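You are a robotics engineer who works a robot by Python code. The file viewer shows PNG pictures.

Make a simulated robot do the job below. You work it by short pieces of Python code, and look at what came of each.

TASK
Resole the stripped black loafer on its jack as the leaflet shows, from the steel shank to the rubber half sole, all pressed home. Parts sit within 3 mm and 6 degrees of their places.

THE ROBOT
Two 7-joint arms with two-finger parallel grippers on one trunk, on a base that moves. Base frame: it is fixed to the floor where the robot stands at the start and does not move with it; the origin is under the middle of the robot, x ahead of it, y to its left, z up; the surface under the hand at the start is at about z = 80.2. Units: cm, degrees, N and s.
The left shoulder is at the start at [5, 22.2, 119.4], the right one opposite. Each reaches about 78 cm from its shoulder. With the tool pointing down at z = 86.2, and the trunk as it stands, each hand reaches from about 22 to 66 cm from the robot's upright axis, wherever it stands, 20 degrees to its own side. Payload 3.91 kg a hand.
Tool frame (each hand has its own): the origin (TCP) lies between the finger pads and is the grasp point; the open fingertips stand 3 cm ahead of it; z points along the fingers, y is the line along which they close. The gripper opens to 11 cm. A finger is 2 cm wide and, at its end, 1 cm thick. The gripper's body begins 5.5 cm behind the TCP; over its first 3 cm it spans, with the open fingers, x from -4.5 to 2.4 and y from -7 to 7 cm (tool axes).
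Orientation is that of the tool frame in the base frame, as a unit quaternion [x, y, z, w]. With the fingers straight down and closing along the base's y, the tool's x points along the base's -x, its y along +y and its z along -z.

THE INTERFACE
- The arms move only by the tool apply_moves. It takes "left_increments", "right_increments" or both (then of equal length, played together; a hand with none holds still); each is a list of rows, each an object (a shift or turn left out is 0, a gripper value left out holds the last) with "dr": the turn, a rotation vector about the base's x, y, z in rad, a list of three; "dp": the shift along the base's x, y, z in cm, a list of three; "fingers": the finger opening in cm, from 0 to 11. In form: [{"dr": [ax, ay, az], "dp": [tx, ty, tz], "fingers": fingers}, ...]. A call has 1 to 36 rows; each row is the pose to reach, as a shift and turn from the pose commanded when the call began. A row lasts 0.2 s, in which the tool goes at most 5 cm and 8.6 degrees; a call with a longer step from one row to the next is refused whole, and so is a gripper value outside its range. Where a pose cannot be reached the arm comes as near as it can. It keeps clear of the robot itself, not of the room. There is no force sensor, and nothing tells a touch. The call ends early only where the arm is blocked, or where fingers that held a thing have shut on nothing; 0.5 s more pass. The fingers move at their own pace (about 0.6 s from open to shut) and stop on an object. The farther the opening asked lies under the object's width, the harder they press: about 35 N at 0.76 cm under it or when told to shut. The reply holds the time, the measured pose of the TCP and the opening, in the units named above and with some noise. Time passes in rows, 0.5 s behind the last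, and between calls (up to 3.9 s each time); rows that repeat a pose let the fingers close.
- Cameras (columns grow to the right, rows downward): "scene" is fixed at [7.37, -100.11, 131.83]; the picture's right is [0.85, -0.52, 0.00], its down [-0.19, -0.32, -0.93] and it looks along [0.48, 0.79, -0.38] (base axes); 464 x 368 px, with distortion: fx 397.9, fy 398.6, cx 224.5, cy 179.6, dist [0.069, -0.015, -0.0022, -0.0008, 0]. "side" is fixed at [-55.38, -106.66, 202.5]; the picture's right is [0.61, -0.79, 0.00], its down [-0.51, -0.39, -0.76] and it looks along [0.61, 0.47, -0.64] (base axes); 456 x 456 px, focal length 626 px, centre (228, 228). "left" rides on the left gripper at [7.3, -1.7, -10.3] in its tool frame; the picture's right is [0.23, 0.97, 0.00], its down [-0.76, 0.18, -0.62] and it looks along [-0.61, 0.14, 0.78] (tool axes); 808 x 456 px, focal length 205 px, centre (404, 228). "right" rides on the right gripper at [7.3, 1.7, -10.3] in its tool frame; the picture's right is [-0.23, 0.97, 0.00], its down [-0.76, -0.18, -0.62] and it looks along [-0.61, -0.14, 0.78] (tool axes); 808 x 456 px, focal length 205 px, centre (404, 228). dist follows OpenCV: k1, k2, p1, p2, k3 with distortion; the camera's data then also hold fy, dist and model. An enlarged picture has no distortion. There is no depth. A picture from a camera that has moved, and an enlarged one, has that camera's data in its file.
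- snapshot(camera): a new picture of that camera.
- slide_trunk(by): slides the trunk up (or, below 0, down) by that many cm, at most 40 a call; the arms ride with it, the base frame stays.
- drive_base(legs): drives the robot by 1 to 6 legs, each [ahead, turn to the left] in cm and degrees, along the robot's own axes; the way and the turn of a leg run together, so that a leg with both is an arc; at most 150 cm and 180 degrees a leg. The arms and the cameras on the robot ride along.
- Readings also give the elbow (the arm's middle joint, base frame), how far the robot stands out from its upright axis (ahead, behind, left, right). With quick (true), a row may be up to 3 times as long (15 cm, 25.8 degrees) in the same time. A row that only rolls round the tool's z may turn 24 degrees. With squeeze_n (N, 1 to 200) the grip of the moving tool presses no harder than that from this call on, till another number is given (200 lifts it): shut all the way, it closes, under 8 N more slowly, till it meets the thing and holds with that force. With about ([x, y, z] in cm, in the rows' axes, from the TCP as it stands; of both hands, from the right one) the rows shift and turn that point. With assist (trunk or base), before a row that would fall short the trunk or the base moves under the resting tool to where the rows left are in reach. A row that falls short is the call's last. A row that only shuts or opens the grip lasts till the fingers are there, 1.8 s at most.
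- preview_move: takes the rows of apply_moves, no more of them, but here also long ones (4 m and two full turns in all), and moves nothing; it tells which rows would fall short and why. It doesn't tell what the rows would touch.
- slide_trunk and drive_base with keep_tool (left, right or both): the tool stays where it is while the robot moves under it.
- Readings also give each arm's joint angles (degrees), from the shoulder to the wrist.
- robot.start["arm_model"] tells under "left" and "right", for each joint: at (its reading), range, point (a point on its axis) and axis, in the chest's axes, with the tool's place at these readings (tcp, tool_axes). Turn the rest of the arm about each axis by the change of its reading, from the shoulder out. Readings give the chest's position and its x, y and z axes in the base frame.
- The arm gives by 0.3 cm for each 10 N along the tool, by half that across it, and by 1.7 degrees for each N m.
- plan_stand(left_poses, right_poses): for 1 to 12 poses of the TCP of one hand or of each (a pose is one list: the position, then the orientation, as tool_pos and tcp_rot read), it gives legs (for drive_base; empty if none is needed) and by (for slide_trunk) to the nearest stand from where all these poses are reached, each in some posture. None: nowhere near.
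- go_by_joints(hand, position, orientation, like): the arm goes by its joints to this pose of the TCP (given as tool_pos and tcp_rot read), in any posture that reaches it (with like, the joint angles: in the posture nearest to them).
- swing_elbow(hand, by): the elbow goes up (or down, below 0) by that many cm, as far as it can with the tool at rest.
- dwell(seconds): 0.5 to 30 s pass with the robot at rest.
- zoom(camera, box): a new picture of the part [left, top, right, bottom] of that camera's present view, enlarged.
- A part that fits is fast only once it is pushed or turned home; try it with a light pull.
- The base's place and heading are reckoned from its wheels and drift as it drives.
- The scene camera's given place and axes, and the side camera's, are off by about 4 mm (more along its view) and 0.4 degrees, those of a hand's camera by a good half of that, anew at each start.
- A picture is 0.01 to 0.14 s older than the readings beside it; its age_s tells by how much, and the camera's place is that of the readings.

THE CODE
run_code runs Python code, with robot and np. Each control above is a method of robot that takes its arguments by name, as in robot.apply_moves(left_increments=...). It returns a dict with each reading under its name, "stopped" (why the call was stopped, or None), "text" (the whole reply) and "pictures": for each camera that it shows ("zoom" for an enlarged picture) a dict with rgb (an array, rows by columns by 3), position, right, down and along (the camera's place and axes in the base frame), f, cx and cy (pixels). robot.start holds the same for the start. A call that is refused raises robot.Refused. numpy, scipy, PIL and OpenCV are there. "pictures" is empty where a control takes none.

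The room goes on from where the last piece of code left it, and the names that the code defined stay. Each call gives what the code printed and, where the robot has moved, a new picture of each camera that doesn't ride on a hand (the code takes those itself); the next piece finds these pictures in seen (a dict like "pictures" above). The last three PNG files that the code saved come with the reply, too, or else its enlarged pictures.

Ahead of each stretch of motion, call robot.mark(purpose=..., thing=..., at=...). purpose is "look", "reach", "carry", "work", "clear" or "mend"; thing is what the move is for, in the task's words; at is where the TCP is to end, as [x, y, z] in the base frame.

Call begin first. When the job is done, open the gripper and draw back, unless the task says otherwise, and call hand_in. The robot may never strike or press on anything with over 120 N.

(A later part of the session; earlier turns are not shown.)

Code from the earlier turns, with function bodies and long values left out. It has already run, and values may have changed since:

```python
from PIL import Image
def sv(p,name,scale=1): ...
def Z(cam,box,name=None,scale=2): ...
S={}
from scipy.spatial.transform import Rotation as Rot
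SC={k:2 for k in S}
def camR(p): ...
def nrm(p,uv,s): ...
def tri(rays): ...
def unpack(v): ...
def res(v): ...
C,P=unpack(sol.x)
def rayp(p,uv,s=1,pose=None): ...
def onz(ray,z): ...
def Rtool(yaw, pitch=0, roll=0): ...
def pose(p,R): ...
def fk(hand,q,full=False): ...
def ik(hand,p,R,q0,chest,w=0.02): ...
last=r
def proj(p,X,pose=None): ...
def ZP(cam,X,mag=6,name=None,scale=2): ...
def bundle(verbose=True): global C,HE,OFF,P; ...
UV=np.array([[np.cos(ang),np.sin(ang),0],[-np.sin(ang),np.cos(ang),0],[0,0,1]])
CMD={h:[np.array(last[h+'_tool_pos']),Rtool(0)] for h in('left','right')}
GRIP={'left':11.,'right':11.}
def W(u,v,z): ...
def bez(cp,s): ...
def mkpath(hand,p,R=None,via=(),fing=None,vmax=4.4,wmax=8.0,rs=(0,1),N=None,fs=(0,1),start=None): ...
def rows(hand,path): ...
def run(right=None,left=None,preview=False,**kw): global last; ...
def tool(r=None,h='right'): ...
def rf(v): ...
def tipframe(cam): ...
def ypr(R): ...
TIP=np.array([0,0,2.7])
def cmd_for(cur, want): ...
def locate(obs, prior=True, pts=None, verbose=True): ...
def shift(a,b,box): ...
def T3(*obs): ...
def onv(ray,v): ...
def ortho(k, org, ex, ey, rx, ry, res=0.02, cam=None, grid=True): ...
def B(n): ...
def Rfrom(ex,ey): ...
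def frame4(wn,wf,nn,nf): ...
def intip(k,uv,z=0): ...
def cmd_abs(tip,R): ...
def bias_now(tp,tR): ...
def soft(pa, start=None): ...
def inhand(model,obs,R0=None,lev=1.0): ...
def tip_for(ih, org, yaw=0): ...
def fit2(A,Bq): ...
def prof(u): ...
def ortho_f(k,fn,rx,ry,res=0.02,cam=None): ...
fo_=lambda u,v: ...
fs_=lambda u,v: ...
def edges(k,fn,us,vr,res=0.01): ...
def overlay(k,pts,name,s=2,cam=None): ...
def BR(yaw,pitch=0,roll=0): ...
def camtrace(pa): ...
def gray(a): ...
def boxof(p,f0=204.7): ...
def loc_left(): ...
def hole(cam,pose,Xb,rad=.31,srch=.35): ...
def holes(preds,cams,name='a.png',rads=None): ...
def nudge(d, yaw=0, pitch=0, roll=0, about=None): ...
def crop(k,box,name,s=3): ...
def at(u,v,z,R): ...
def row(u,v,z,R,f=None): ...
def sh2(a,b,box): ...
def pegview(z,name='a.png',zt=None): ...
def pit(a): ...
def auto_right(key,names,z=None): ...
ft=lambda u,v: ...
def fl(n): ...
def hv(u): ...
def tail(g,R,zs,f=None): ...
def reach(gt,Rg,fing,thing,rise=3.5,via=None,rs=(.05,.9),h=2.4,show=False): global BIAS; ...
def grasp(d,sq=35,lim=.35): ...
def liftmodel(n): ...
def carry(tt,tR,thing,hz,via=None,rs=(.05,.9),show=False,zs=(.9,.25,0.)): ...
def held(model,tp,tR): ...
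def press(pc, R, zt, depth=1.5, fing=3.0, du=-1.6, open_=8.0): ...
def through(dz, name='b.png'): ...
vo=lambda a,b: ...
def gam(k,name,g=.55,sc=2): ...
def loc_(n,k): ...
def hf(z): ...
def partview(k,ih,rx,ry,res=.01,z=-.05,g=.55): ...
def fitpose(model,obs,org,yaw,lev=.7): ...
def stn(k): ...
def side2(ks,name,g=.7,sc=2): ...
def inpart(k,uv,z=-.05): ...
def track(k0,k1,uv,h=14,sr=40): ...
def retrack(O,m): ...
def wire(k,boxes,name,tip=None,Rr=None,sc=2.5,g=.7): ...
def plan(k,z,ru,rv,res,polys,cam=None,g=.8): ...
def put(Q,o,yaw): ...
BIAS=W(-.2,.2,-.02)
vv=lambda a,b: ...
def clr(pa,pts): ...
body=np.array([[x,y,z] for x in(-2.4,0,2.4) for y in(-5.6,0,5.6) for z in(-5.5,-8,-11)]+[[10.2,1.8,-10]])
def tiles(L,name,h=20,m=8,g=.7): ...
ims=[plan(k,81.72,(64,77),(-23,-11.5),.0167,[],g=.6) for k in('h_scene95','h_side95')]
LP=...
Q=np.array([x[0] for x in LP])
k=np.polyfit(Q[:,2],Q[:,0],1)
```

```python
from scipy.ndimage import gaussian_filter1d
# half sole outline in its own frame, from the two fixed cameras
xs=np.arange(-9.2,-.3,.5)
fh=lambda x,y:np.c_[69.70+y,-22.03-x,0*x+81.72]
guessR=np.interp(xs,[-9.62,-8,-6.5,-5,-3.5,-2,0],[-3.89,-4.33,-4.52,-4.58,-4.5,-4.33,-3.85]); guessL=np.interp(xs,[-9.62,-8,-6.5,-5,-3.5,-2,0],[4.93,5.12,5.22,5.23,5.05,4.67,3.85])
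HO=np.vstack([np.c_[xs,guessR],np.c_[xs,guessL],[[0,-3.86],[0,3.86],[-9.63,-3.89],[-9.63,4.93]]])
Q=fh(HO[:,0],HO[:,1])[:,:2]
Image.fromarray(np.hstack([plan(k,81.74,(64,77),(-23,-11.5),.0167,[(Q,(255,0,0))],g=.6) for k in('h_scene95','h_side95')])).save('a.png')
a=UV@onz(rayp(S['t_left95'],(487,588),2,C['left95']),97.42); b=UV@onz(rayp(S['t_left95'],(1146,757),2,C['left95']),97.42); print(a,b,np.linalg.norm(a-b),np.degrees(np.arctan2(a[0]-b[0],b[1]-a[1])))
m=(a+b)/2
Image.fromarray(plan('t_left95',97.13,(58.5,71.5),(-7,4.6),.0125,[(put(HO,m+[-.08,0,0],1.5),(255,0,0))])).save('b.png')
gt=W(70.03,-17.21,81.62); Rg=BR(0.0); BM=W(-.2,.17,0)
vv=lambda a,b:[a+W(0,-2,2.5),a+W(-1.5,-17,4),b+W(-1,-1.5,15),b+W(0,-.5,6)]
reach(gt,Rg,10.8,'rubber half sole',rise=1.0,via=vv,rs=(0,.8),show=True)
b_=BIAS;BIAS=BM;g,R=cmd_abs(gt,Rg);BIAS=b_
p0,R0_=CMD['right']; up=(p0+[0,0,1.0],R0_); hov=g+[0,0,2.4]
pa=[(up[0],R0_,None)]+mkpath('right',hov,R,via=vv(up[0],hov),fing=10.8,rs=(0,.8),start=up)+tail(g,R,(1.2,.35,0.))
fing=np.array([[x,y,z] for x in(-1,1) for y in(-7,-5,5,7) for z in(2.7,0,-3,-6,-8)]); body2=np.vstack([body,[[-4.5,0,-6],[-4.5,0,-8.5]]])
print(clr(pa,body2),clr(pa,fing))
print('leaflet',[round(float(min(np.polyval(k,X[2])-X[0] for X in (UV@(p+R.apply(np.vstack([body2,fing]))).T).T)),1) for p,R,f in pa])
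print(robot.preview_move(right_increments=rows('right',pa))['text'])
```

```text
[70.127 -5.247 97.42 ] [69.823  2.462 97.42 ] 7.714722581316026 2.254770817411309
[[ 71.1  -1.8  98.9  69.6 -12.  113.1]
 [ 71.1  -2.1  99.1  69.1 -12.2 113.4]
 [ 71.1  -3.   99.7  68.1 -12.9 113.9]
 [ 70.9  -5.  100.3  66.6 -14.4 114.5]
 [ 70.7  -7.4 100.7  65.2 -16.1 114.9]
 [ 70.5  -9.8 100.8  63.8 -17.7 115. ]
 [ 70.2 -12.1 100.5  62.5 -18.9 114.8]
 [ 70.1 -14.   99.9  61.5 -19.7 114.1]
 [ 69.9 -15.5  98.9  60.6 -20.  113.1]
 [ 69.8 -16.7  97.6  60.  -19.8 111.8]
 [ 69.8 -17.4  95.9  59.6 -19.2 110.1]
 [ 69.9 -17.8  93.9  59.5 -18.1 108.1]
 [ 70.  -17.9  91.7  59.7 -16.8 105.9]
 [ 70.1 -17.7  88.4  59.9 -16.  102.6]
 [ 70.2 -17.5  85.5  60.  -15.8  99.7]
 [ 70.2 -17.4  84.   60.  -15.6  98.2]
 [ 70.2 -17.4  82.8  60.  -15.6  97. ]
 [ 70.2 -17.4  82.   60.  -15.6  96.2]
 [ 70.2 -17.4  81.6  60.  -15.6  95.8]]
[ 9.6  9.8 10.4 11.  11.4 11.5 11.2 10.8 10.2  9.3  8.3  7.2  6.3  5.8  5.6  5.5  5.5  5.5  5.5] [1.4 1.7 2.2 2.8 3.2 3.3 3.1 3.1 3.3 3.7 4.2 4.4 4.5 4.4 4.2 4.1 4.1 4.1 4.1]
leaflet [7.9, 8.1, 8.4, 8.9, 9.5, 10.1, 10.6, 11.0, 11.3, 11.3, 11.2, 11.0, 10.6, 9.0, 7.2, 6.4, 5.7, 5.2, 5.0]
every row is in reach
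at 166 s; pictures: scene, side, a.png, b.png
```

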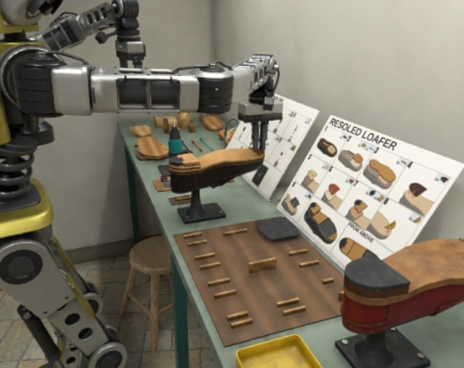

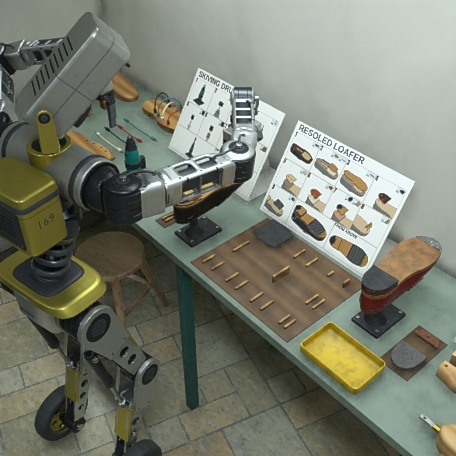

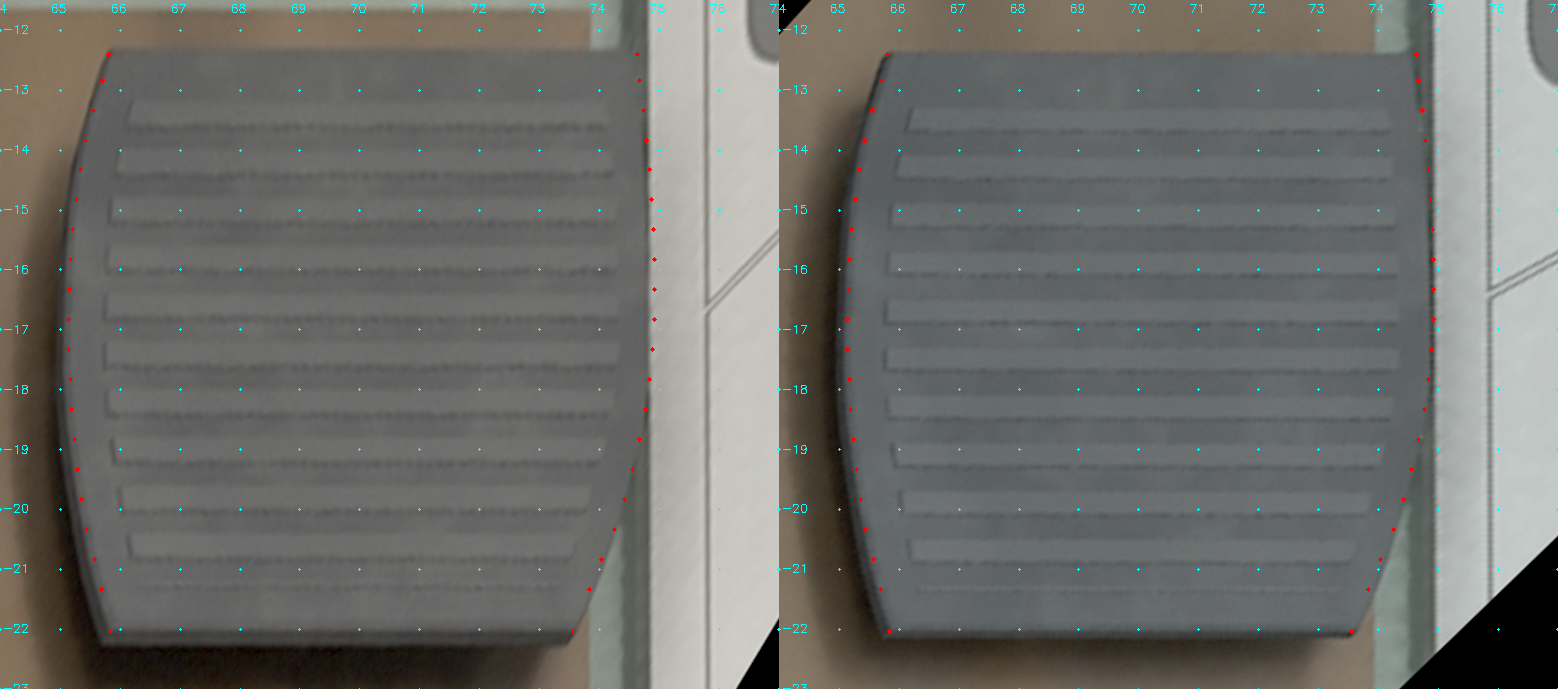

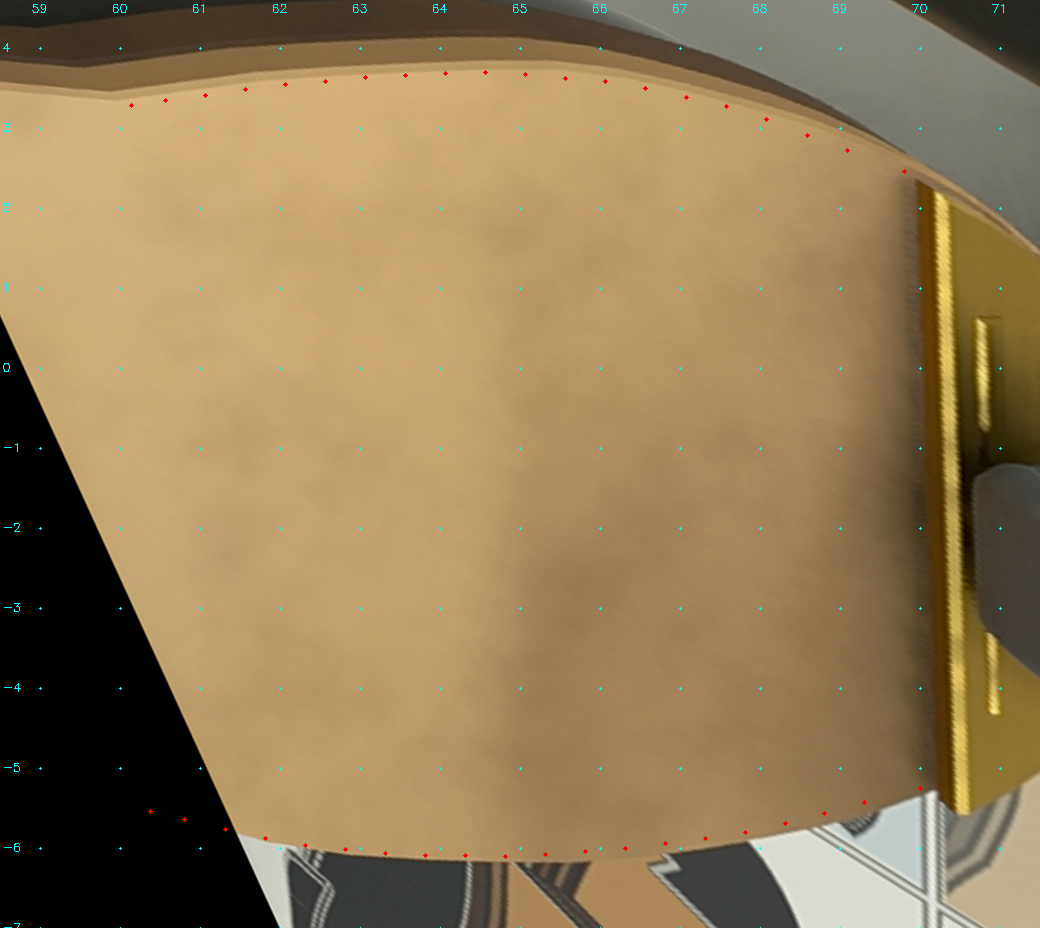

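```python
pa=[(up[0],R0_,None)]+mkpath('right',hov,R,via=vv(up[0],hov),fing=10.9,rs=(0,.8),fs=(.15,.7),start=up)+tail(g,R,(1.2,.35,0.))
robot.mark(purpose='reach',thing='rubber half sole',at=[float(x) for x in g])
r=run(pa,squeeze_n=15)
SBX=[270,100,530,262]
S['b_right96']=Z('right',SBX); gam('b_right96','a.png',.55)
S['h_scene96']=ZP('scene',W(70.2,-17.2,81.6),7); gam('h_scene96','b.png',.6,2.5)
print(UV@(tool()[0]+tool()[1].apply(TIP)))
```

```text
right n 19 t 170.6 pos [65.54, -31.01, 84.25] err [ 0.131 -0.091 -0.07 ] rot [-0.125 -0.103 -0.036] w 10.79 q [68.1, 41.3, -83.8, 64.8, 78.3, -75.6, 35.0] el [39.38, -40.5, 110.62] chest 119.4
[ 70.382 -17.449  81.55 ]
at 171 s; pictures: scene, side, a.png, b.png
```

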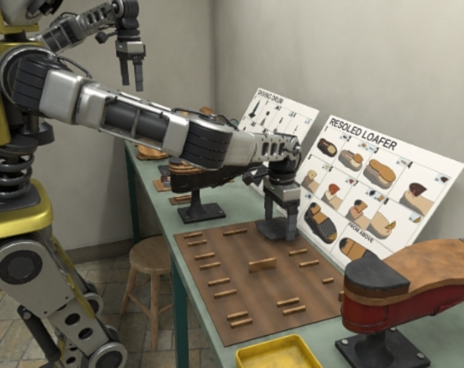

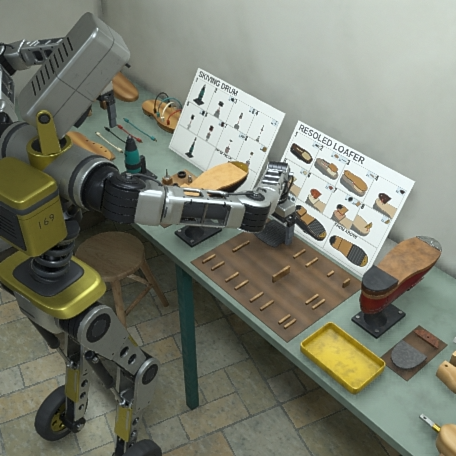

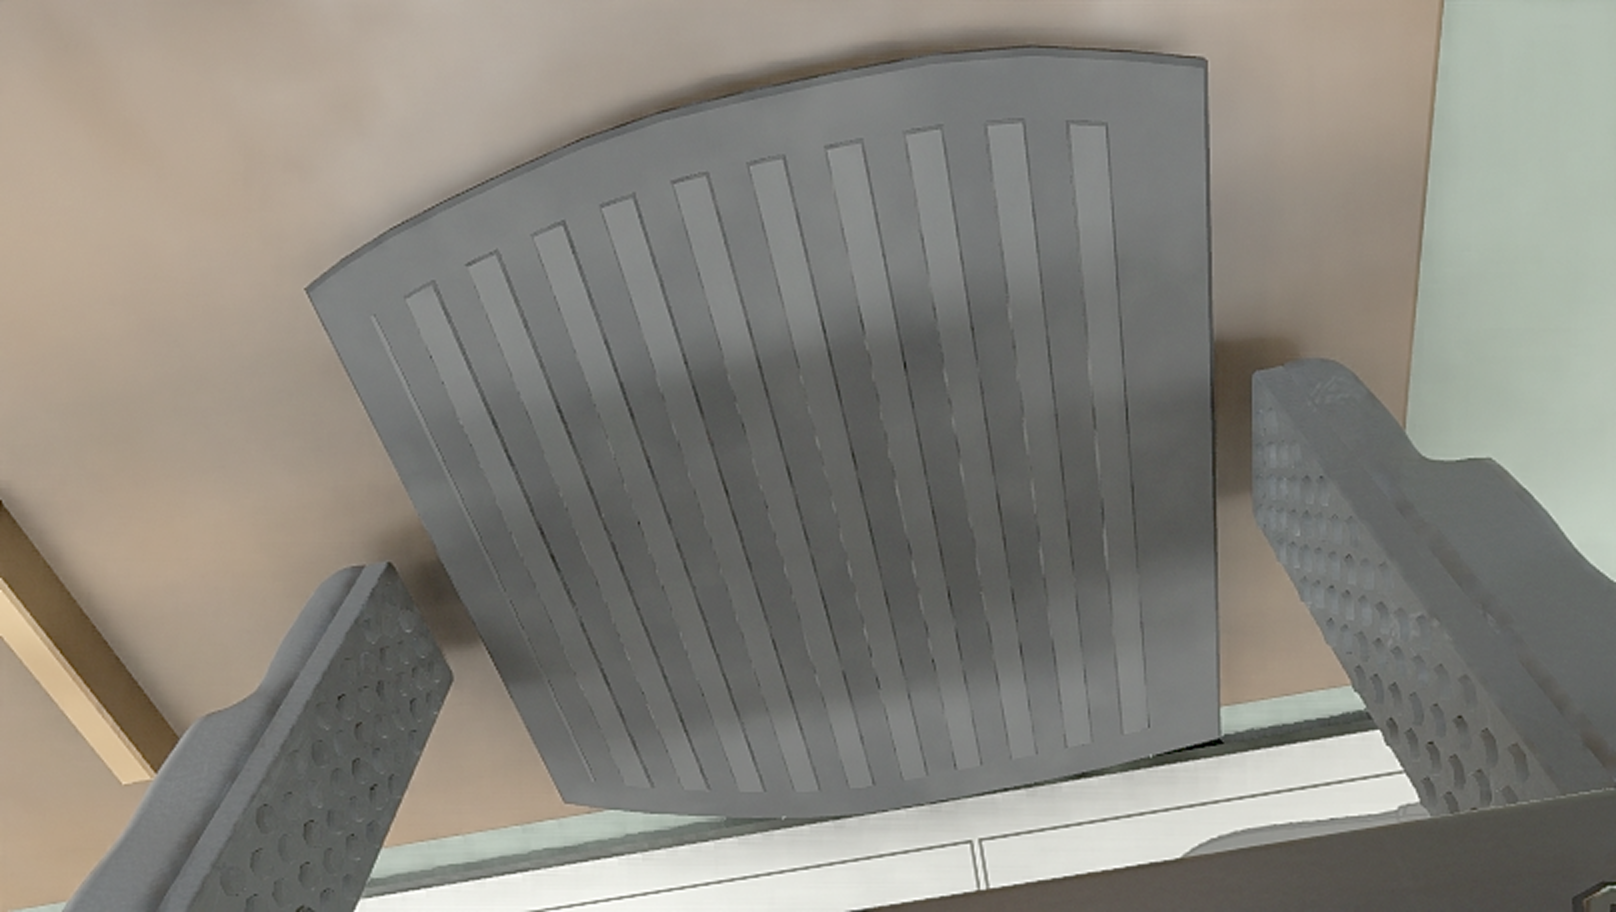

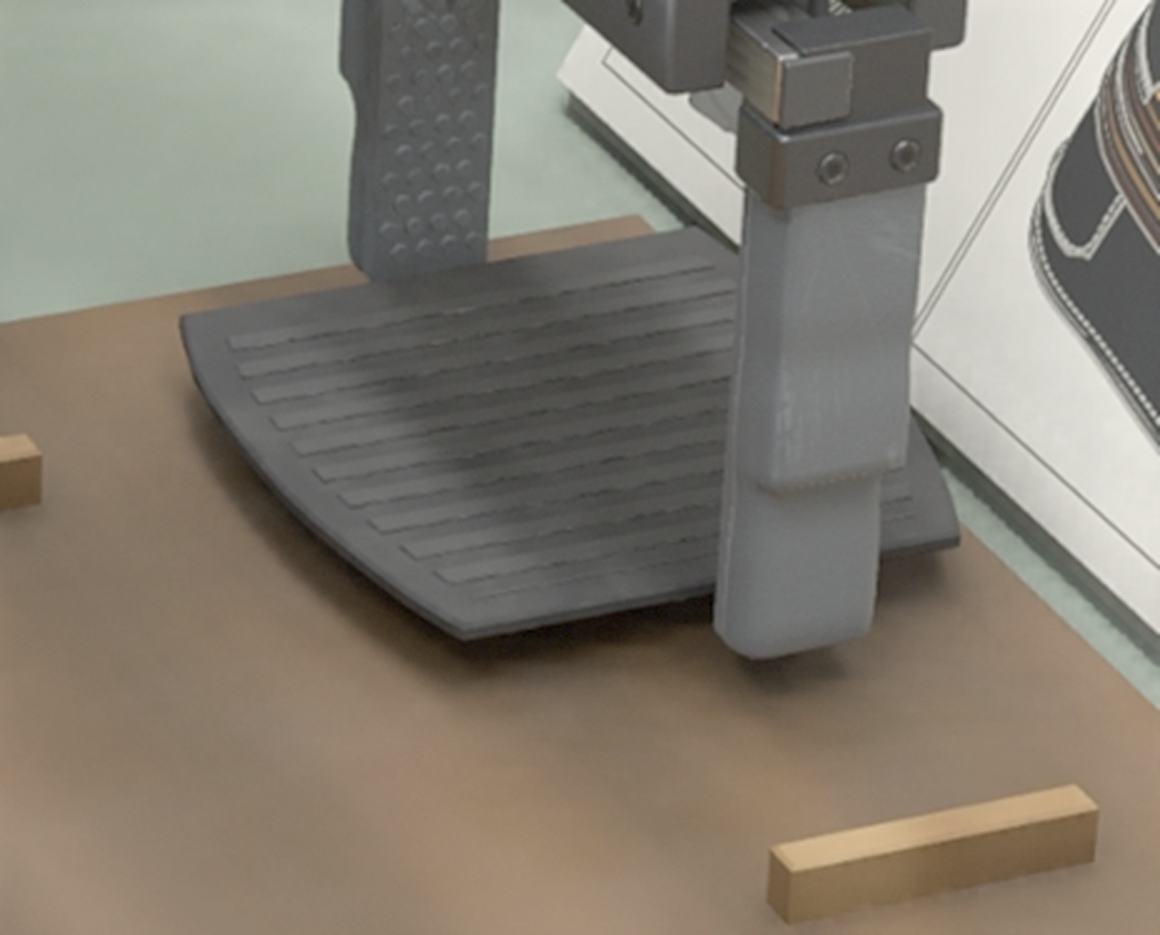

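```python
HM=dict(rn=np.array([0,-3.87,-.05]),rf=np.array([0,3.87,-.05]),ln=np.array([-9.65,-3.90,-.05]),lf=np.array([-9.65,4.92,-.05]))
O96={'b_right96':dict(rn=(305,290),ln=(1208,59),lf=(1221,739),rf=(564,801))}
ih=inhand(HM,O96,R0=Rtool(90,0).inv(),lev=.3)
for n,uv in O96['b_right96'].items(): print(n,inpart('b_right96',uv))
for n in HM: P['hs_'+n]=W(69.70+HM[n][1],-22.04-HM[n][0],81.72)
cam=locate({'b_right96':{'hs_'+k:v for k,v in O96['b_right96'].items()}}); C['right96']=cam; tp,tR=tipframe(cam); print(UV@tp,ypr(tR))
S['j_scene96']=ZP('scene',W(69.5,-22.3,81.8),25); SC['j_scene96']=2; S['k_scene96']=ZP('scene',W(70,-12,81.8),25); SC['k_scene96']=2
side2(['j_scene96','k_scene96'],'a.png',.5)
S['j_right96']=Z('right',[315,185,365,230]); gam('j_right96','b.png',.5,1.5)
S['k_right96']=Z('right',[450,155,500,200]); gam('k_right96','c.png',.5,1.5)
```

```text
tip in part [-4.676  0.55  -0.317] rot [-0.008 -0.311 -0.305] res {'rn': 0.3, 'ln': 0.6, 'lf': 1.2, 'rf': 0.5}
rn [-0.002 -3.867 -0.05 ]
ln [-9.654 -3.905 -0.05 ]
lf [-9.631  4.914 -0.05 ]
rf [ 0.003  3.881 -0.05 ]
loc d [-0.039  0.037  0.07 ] [ 0.139 -0.052 -0.073] res {'hs_rn': 0.6, 'hs_ln': 0.7, 'hs_lf': 2.3, 'hs_rf': 1.6}
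[ 70.254 -17.358  81.446] [-11.175  -0.001  -0.179]
at 171 s; pictures: a.png, b.png, c.png
```

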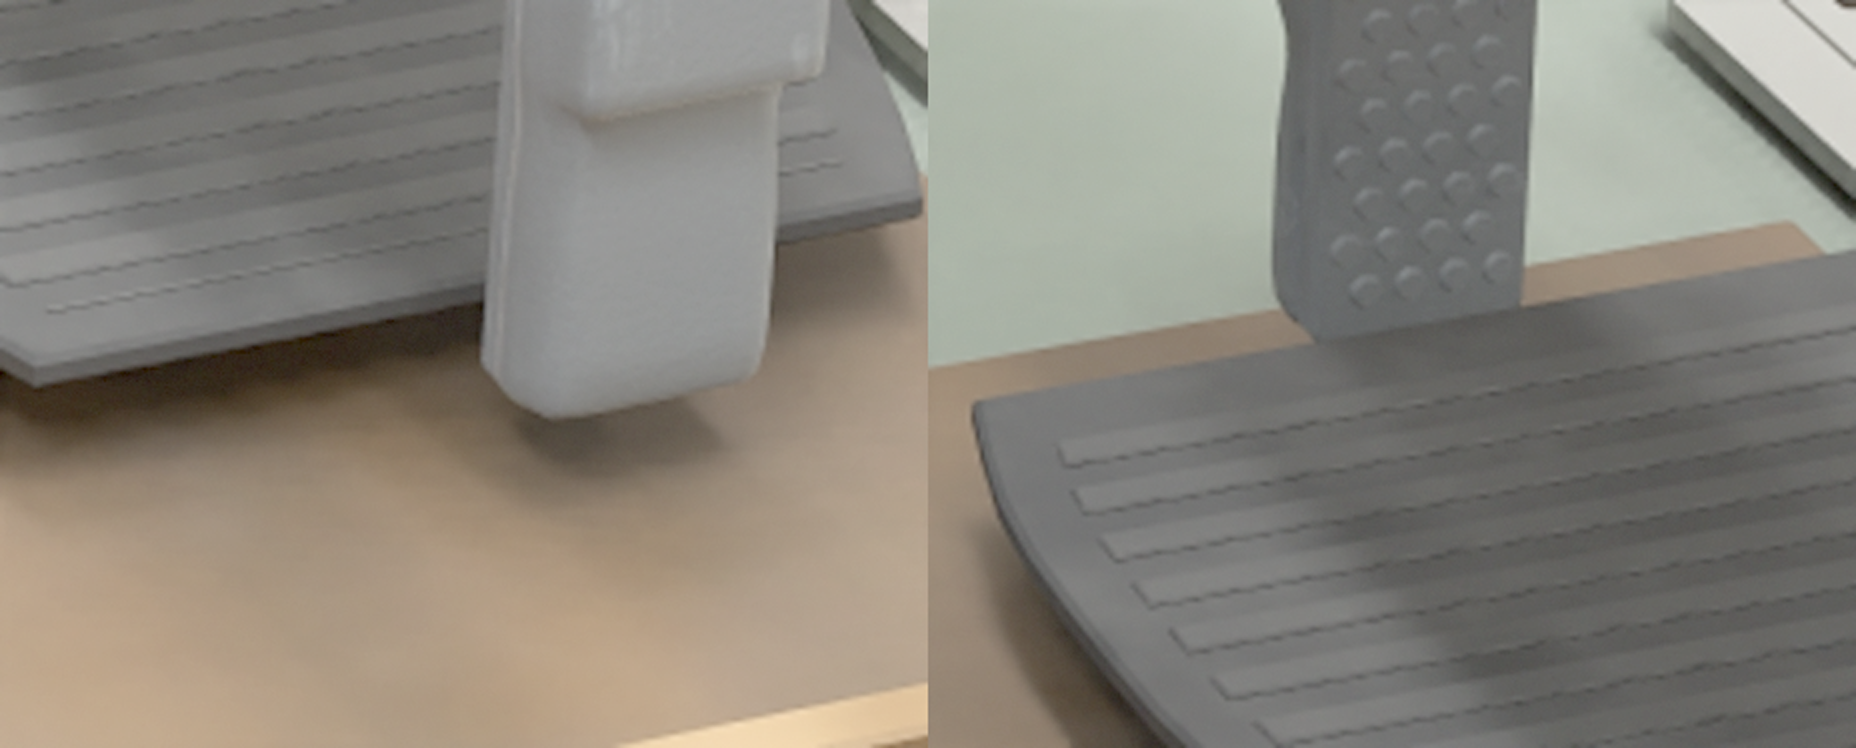

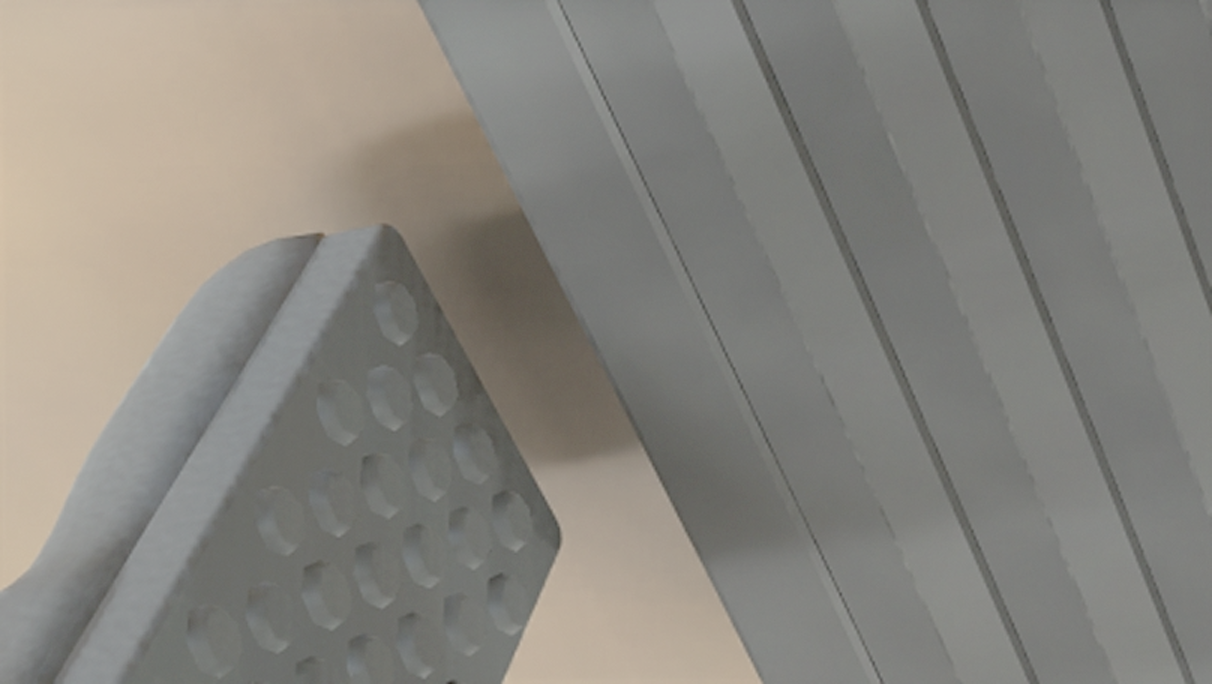

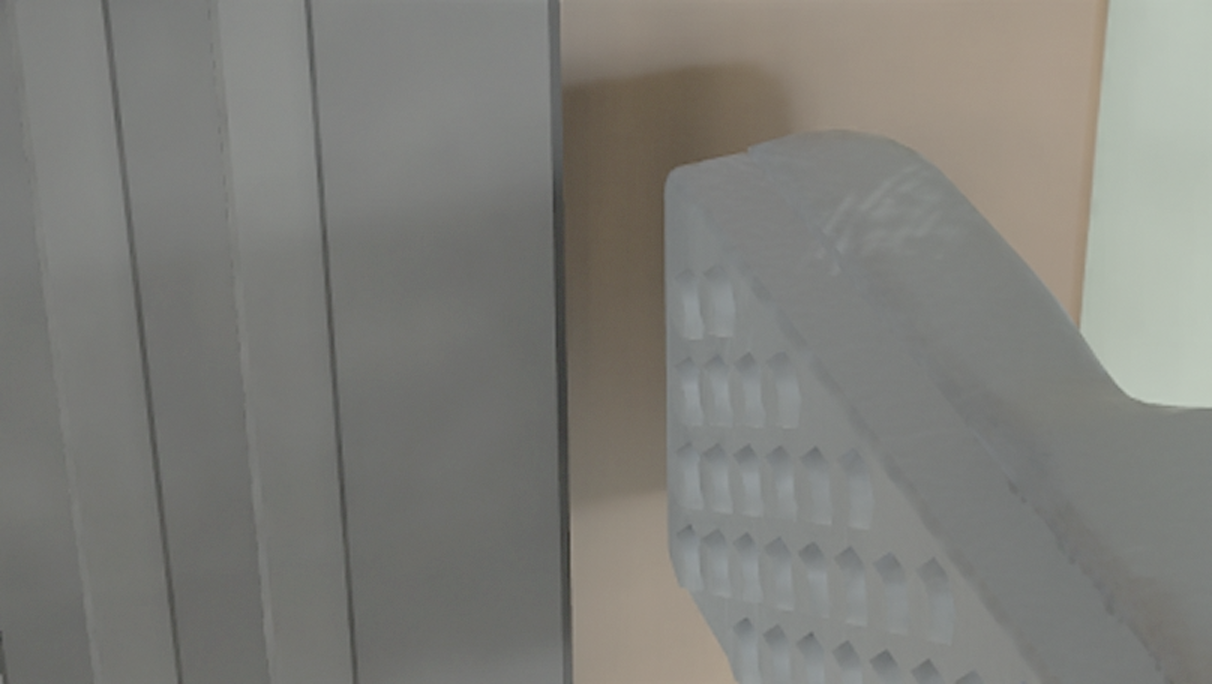

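```python
p,R=nudge([-.15,.14,.10],yaw=-.2,roll=.2)
r=run([(p,R,None)])
S['b_right97']=Z('right',SBX); SC['b_right97']=2
S['b_right97']=Z('right',SBX)
ih=inhand(HM,retrack(O96,{'b_right96':'b_right97'}),R0=Rtool(90,0).inv(),lev=.3)
S['j_scene97']=ZP('scene',W(69.5,-22.3,81.8),25); S['k_scene97']=ZP('scene',W(70,-12,81.8),25)
side2(['j_scene97','k_scene97'],'a.png',.5)
```

```text
right n 1 t 171.0 pos [65.42, -30.89, 84.29] err [ 0.132 -0.129 -0.13 ] rot [-0.436 -0.052  0.278] w 10.79 q [68.1, 41.4, -83.8, 65.6, 78.1, -75.7, 35.6] el [39.31, -40.29, 110.78] chest 119.41
tip in part [-4.861  0.39  -0.211] rot [-0.037 -0.287 -0.364] res {'rn': 0.4, 'ln': 0.7, 'lf': 1.2, 'rf': 0.4}
at 171 s; pictures: scene, side, a.png
```

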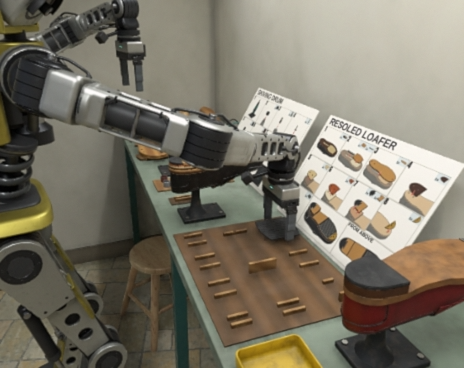

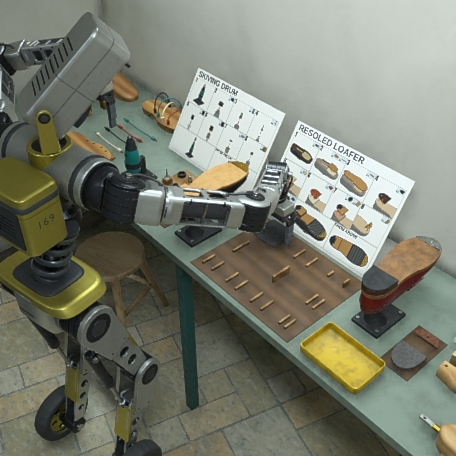

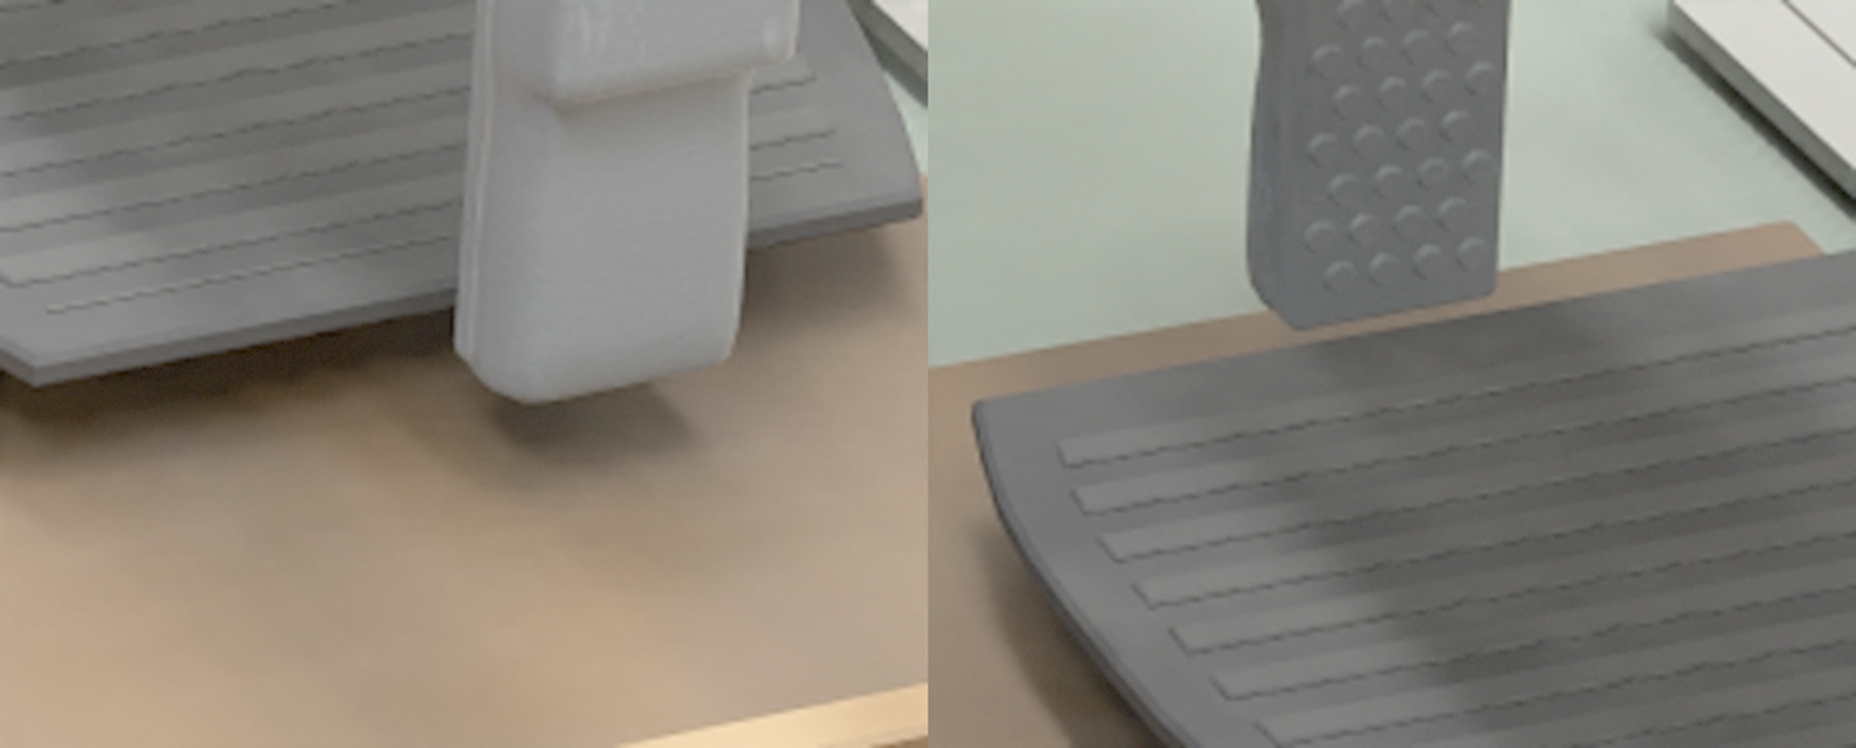

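```python
p,R=CMD['right']; r=run([(p,R,0.0)],squeeze_n=15)
S['j_scene98']=ZP('scene',W(69.5,-22.3,81.8),25); S['k_scene98']=ZP('scene',W(70,-12,81.8),25)
side2(['j_scene98','k_scene98'],'b.png',.5)
S['b_right98']=Z('right',SBX); gam('b_right98','a.png',.55)
ih=inhand(HM,retrack(O96,{'b_right96':'b_right98'}),R0=Rtool(90,0).inv(),lev=.3)
```

```text
right n 1 t 172.2 pos [65.37, -30.73, 84.34] err [ 0.082  0.031 -0.08 ] rot [ 0.043  0.132 -0.292] w 9.61 q [67.9, 41.6, -83.4, 65.6, 78.6, -75.7, 35.7] el [39.22, -40.49, 110.93] chest 119.4
tip in part [-4.807  0.313 -0.213] rot [ 0.087 -0.725  0.145] res {'rn': 0.4, 'ln': 0.7, 'lf': 1.5, 'rf': 0.9}
at 172 s; pictures: scene, side, b.png, a.png
```

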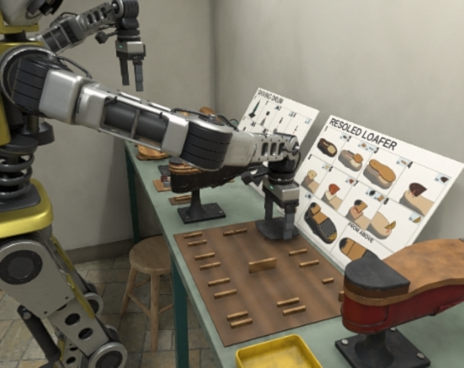

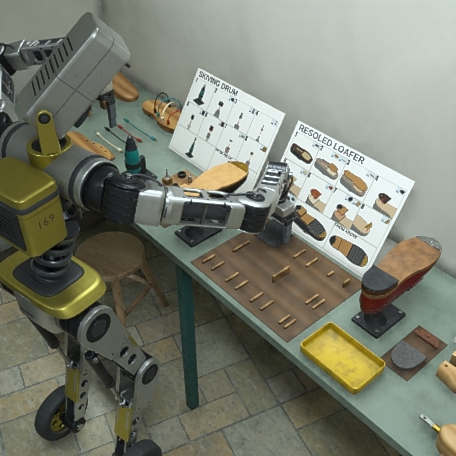

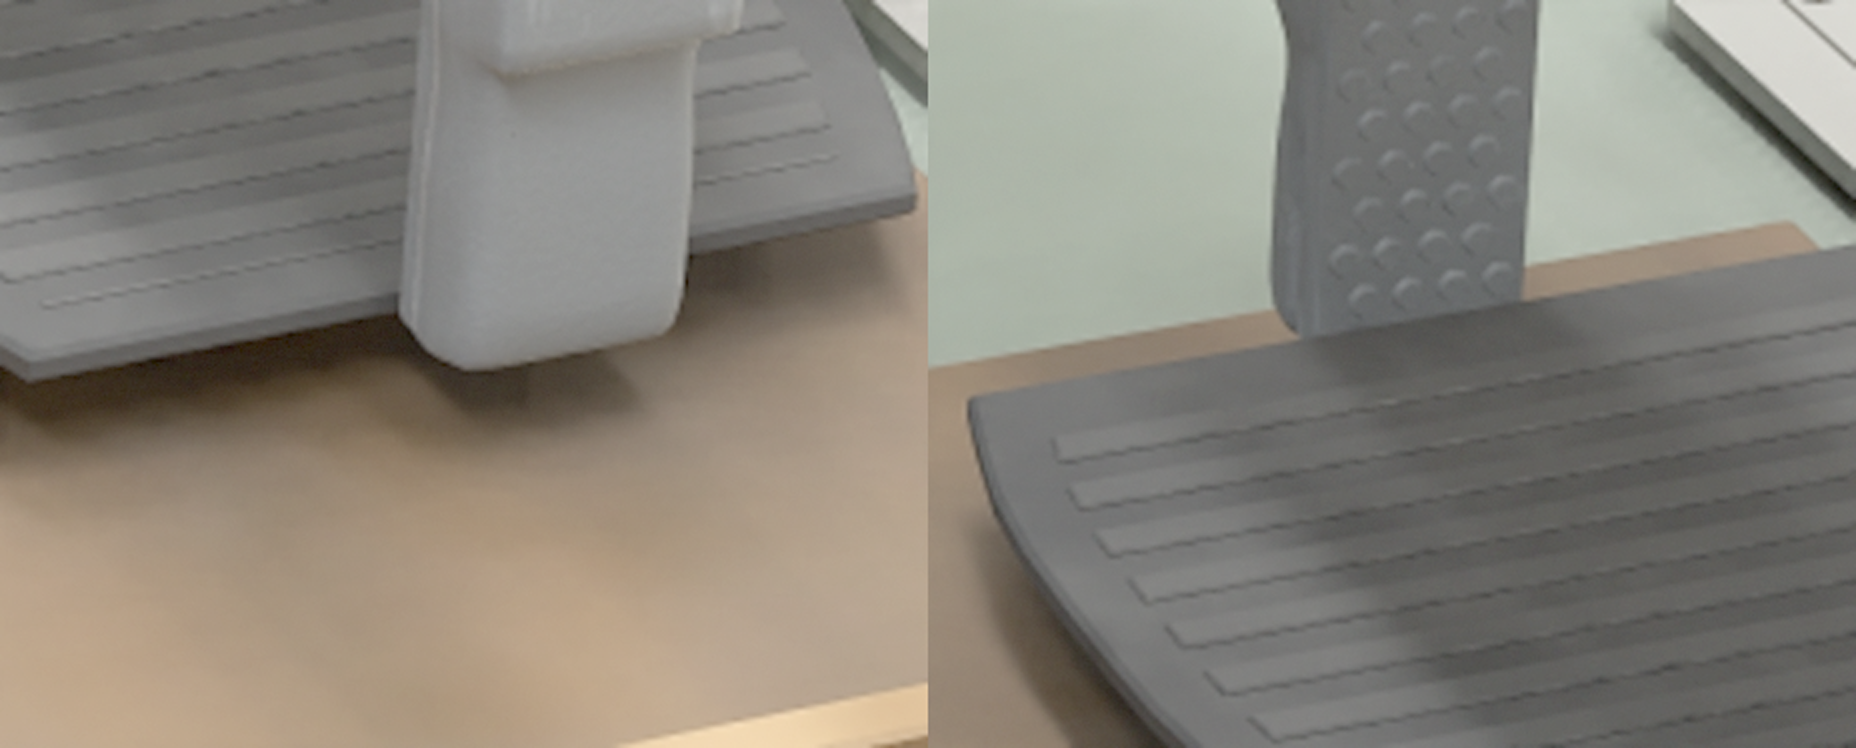

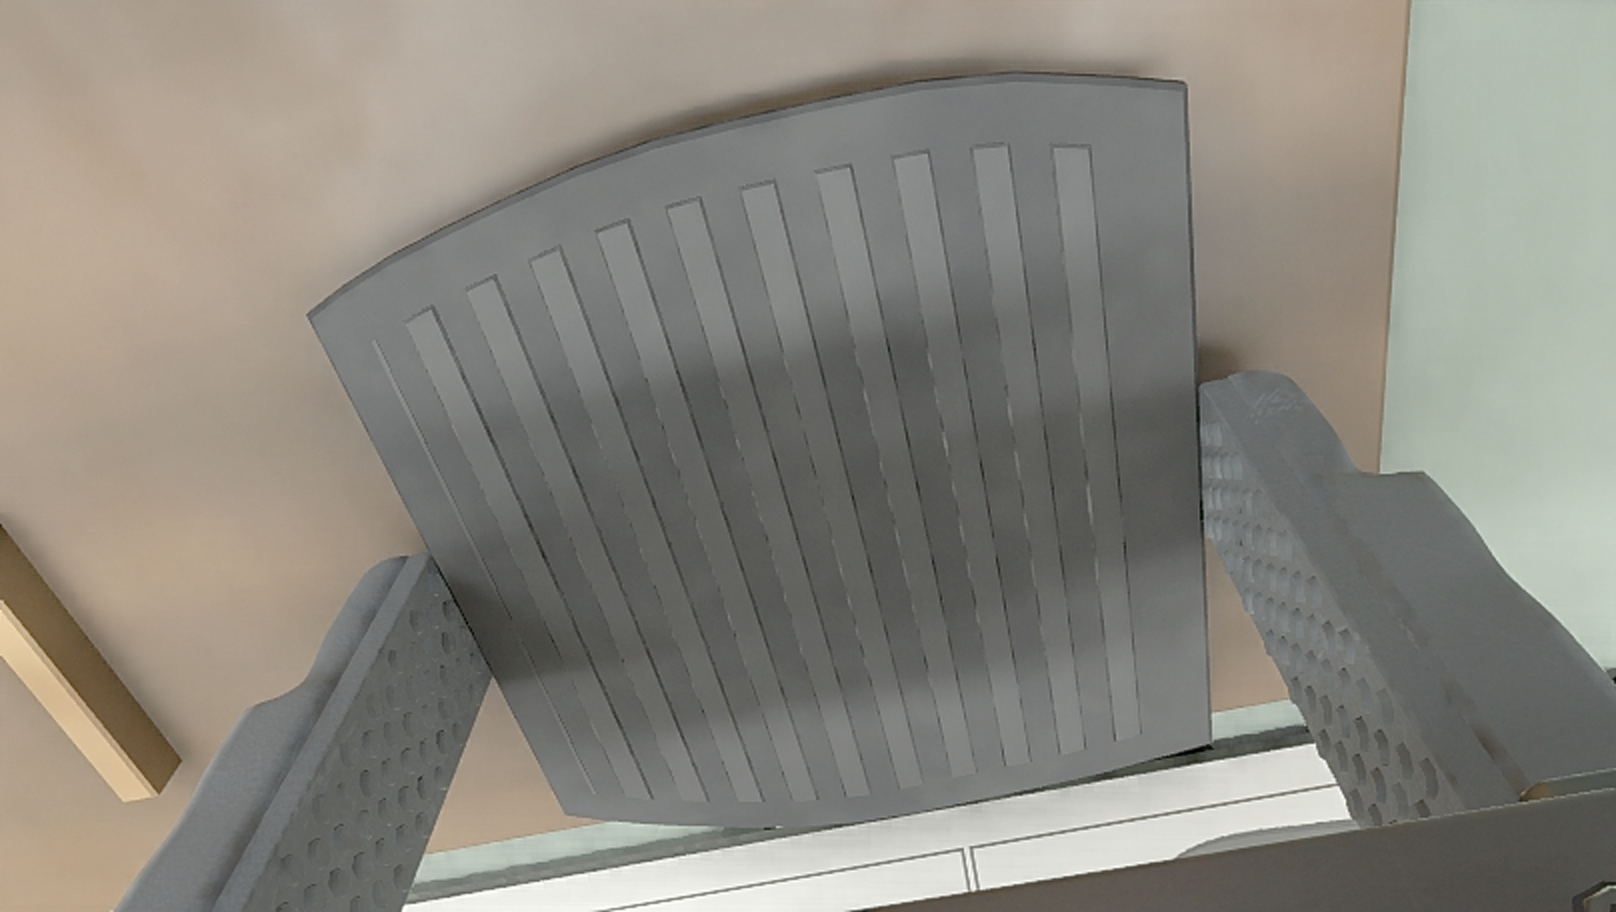

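```python
BIAS=W(-.1,.28,-.03)
OH=np.array([69.72,-1.47,97.87]); YH=1.7
Rw=Rot.from_euler('z',-11.4+YH,degrees=True)*Rot.from_euler('y',-2.0,degrees=True); tRr=Rw*ih[1].inv(); tt=UV.T@OH-tRr.apply(ih[0])
print(UV@tt,ypr(tRr),held(HM,tt,tRr))
vv=lambda a,b:[a+W(-1.5,0,9),a+W(-3,-1,20),b+W(.5,-9,3),b+W(0,-1,2)]
g,R=cmd_abs(tt,tRr); hov=g+[0,0,2.4]; p0,R0_=CMD['right']; up=(p0+[0,0,1.2],R0_)
pa=[(p0+[0,0,.4],R0_,None),(up[0],R0_,None)]+mkpath('right',hov,R,via=vv(up[0],hov),rs=(.08,.92),start=up)+tail(g+[0,0,.6],R,(.9,.25,0.))
hs=np.array([ih[1].apply(np.r_[q,-.22])+ih[0]+TIP for q in HO]); allp=np.vstack([hs,fing,body2])
c1=clr(pa,allp); c2=np.array([min(np.polyval(k,X[2])-X[0] for X in (UV@(p+R.apply(allp)).T).T) for p,R,f in pa]).round(1); print(c1,c2)
tx=robot.preview_move(right_increments=rows('right',pa))['text']; print(tx)
if tx.startswith('every row') and c1[:-3].min()>1.9 and c2.min()>1:
    robot.mark(purpose='carry',thing='rubber half sole',at=[float(x) for x in g])
    r=run(pa)
    C['left99']=loc_left()
    S['t_left99']=ZP('left',W(64.8,-1.3,97.6),5.3); gam('t_left99','b.png',.6)
    S['b_right99']=Z('right',[235,85,555,265]); gam('b_right99','a.png',.6)
    S['t_scene99']=ZP('scene',W(66.2,-1.3,97.2),7.5); gam('t_scene99','c.png',.6,3)
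```

```text
[64.916 -1.3   97.49 ] [80.152 -0.083 -1.275] {'rn': array([69.837, -5.338, 97.82 ]), 'rf': array([69.607,  2.398, 97.82 ]), 'ln': array([60.198, -5.654, 97.483]), 'lf': array([59.936,  3.162, 97.483])}
[4.  4.  4.  3.9 3.8 3.5 3.1 2.4 2.  2.9 3.7 4.  4.  3.8 3.4 3.  2.2 1.3 0.7 0.4] [ 1.6  2.   3.   5.   7.4  9.5 11.2 12.6 13.7 14.7 15.1 15.3 15.3 15.3 15.2 15.1 14.7 14.2 13.8 13.7]
every row is in reach
right n 20 t 176.6 pos [63.35, -14.4, 100.88] err [-0.013 -0.014  0.061] rot [ 0.012 -0.197 -0.108] w 9.6 q [85.6, 30.7, -82.2, 83.7, 84.3, -94.5, -28.2] el [43.69, -35.96, 117.27] chest 119.14
left cam 6 [ 0.13   0.482 -0.323] [-0.677  0.125 -0.01 ] max res 2.2
at 177 s; pictures: scene, side, b.png, a.png, c.png
```

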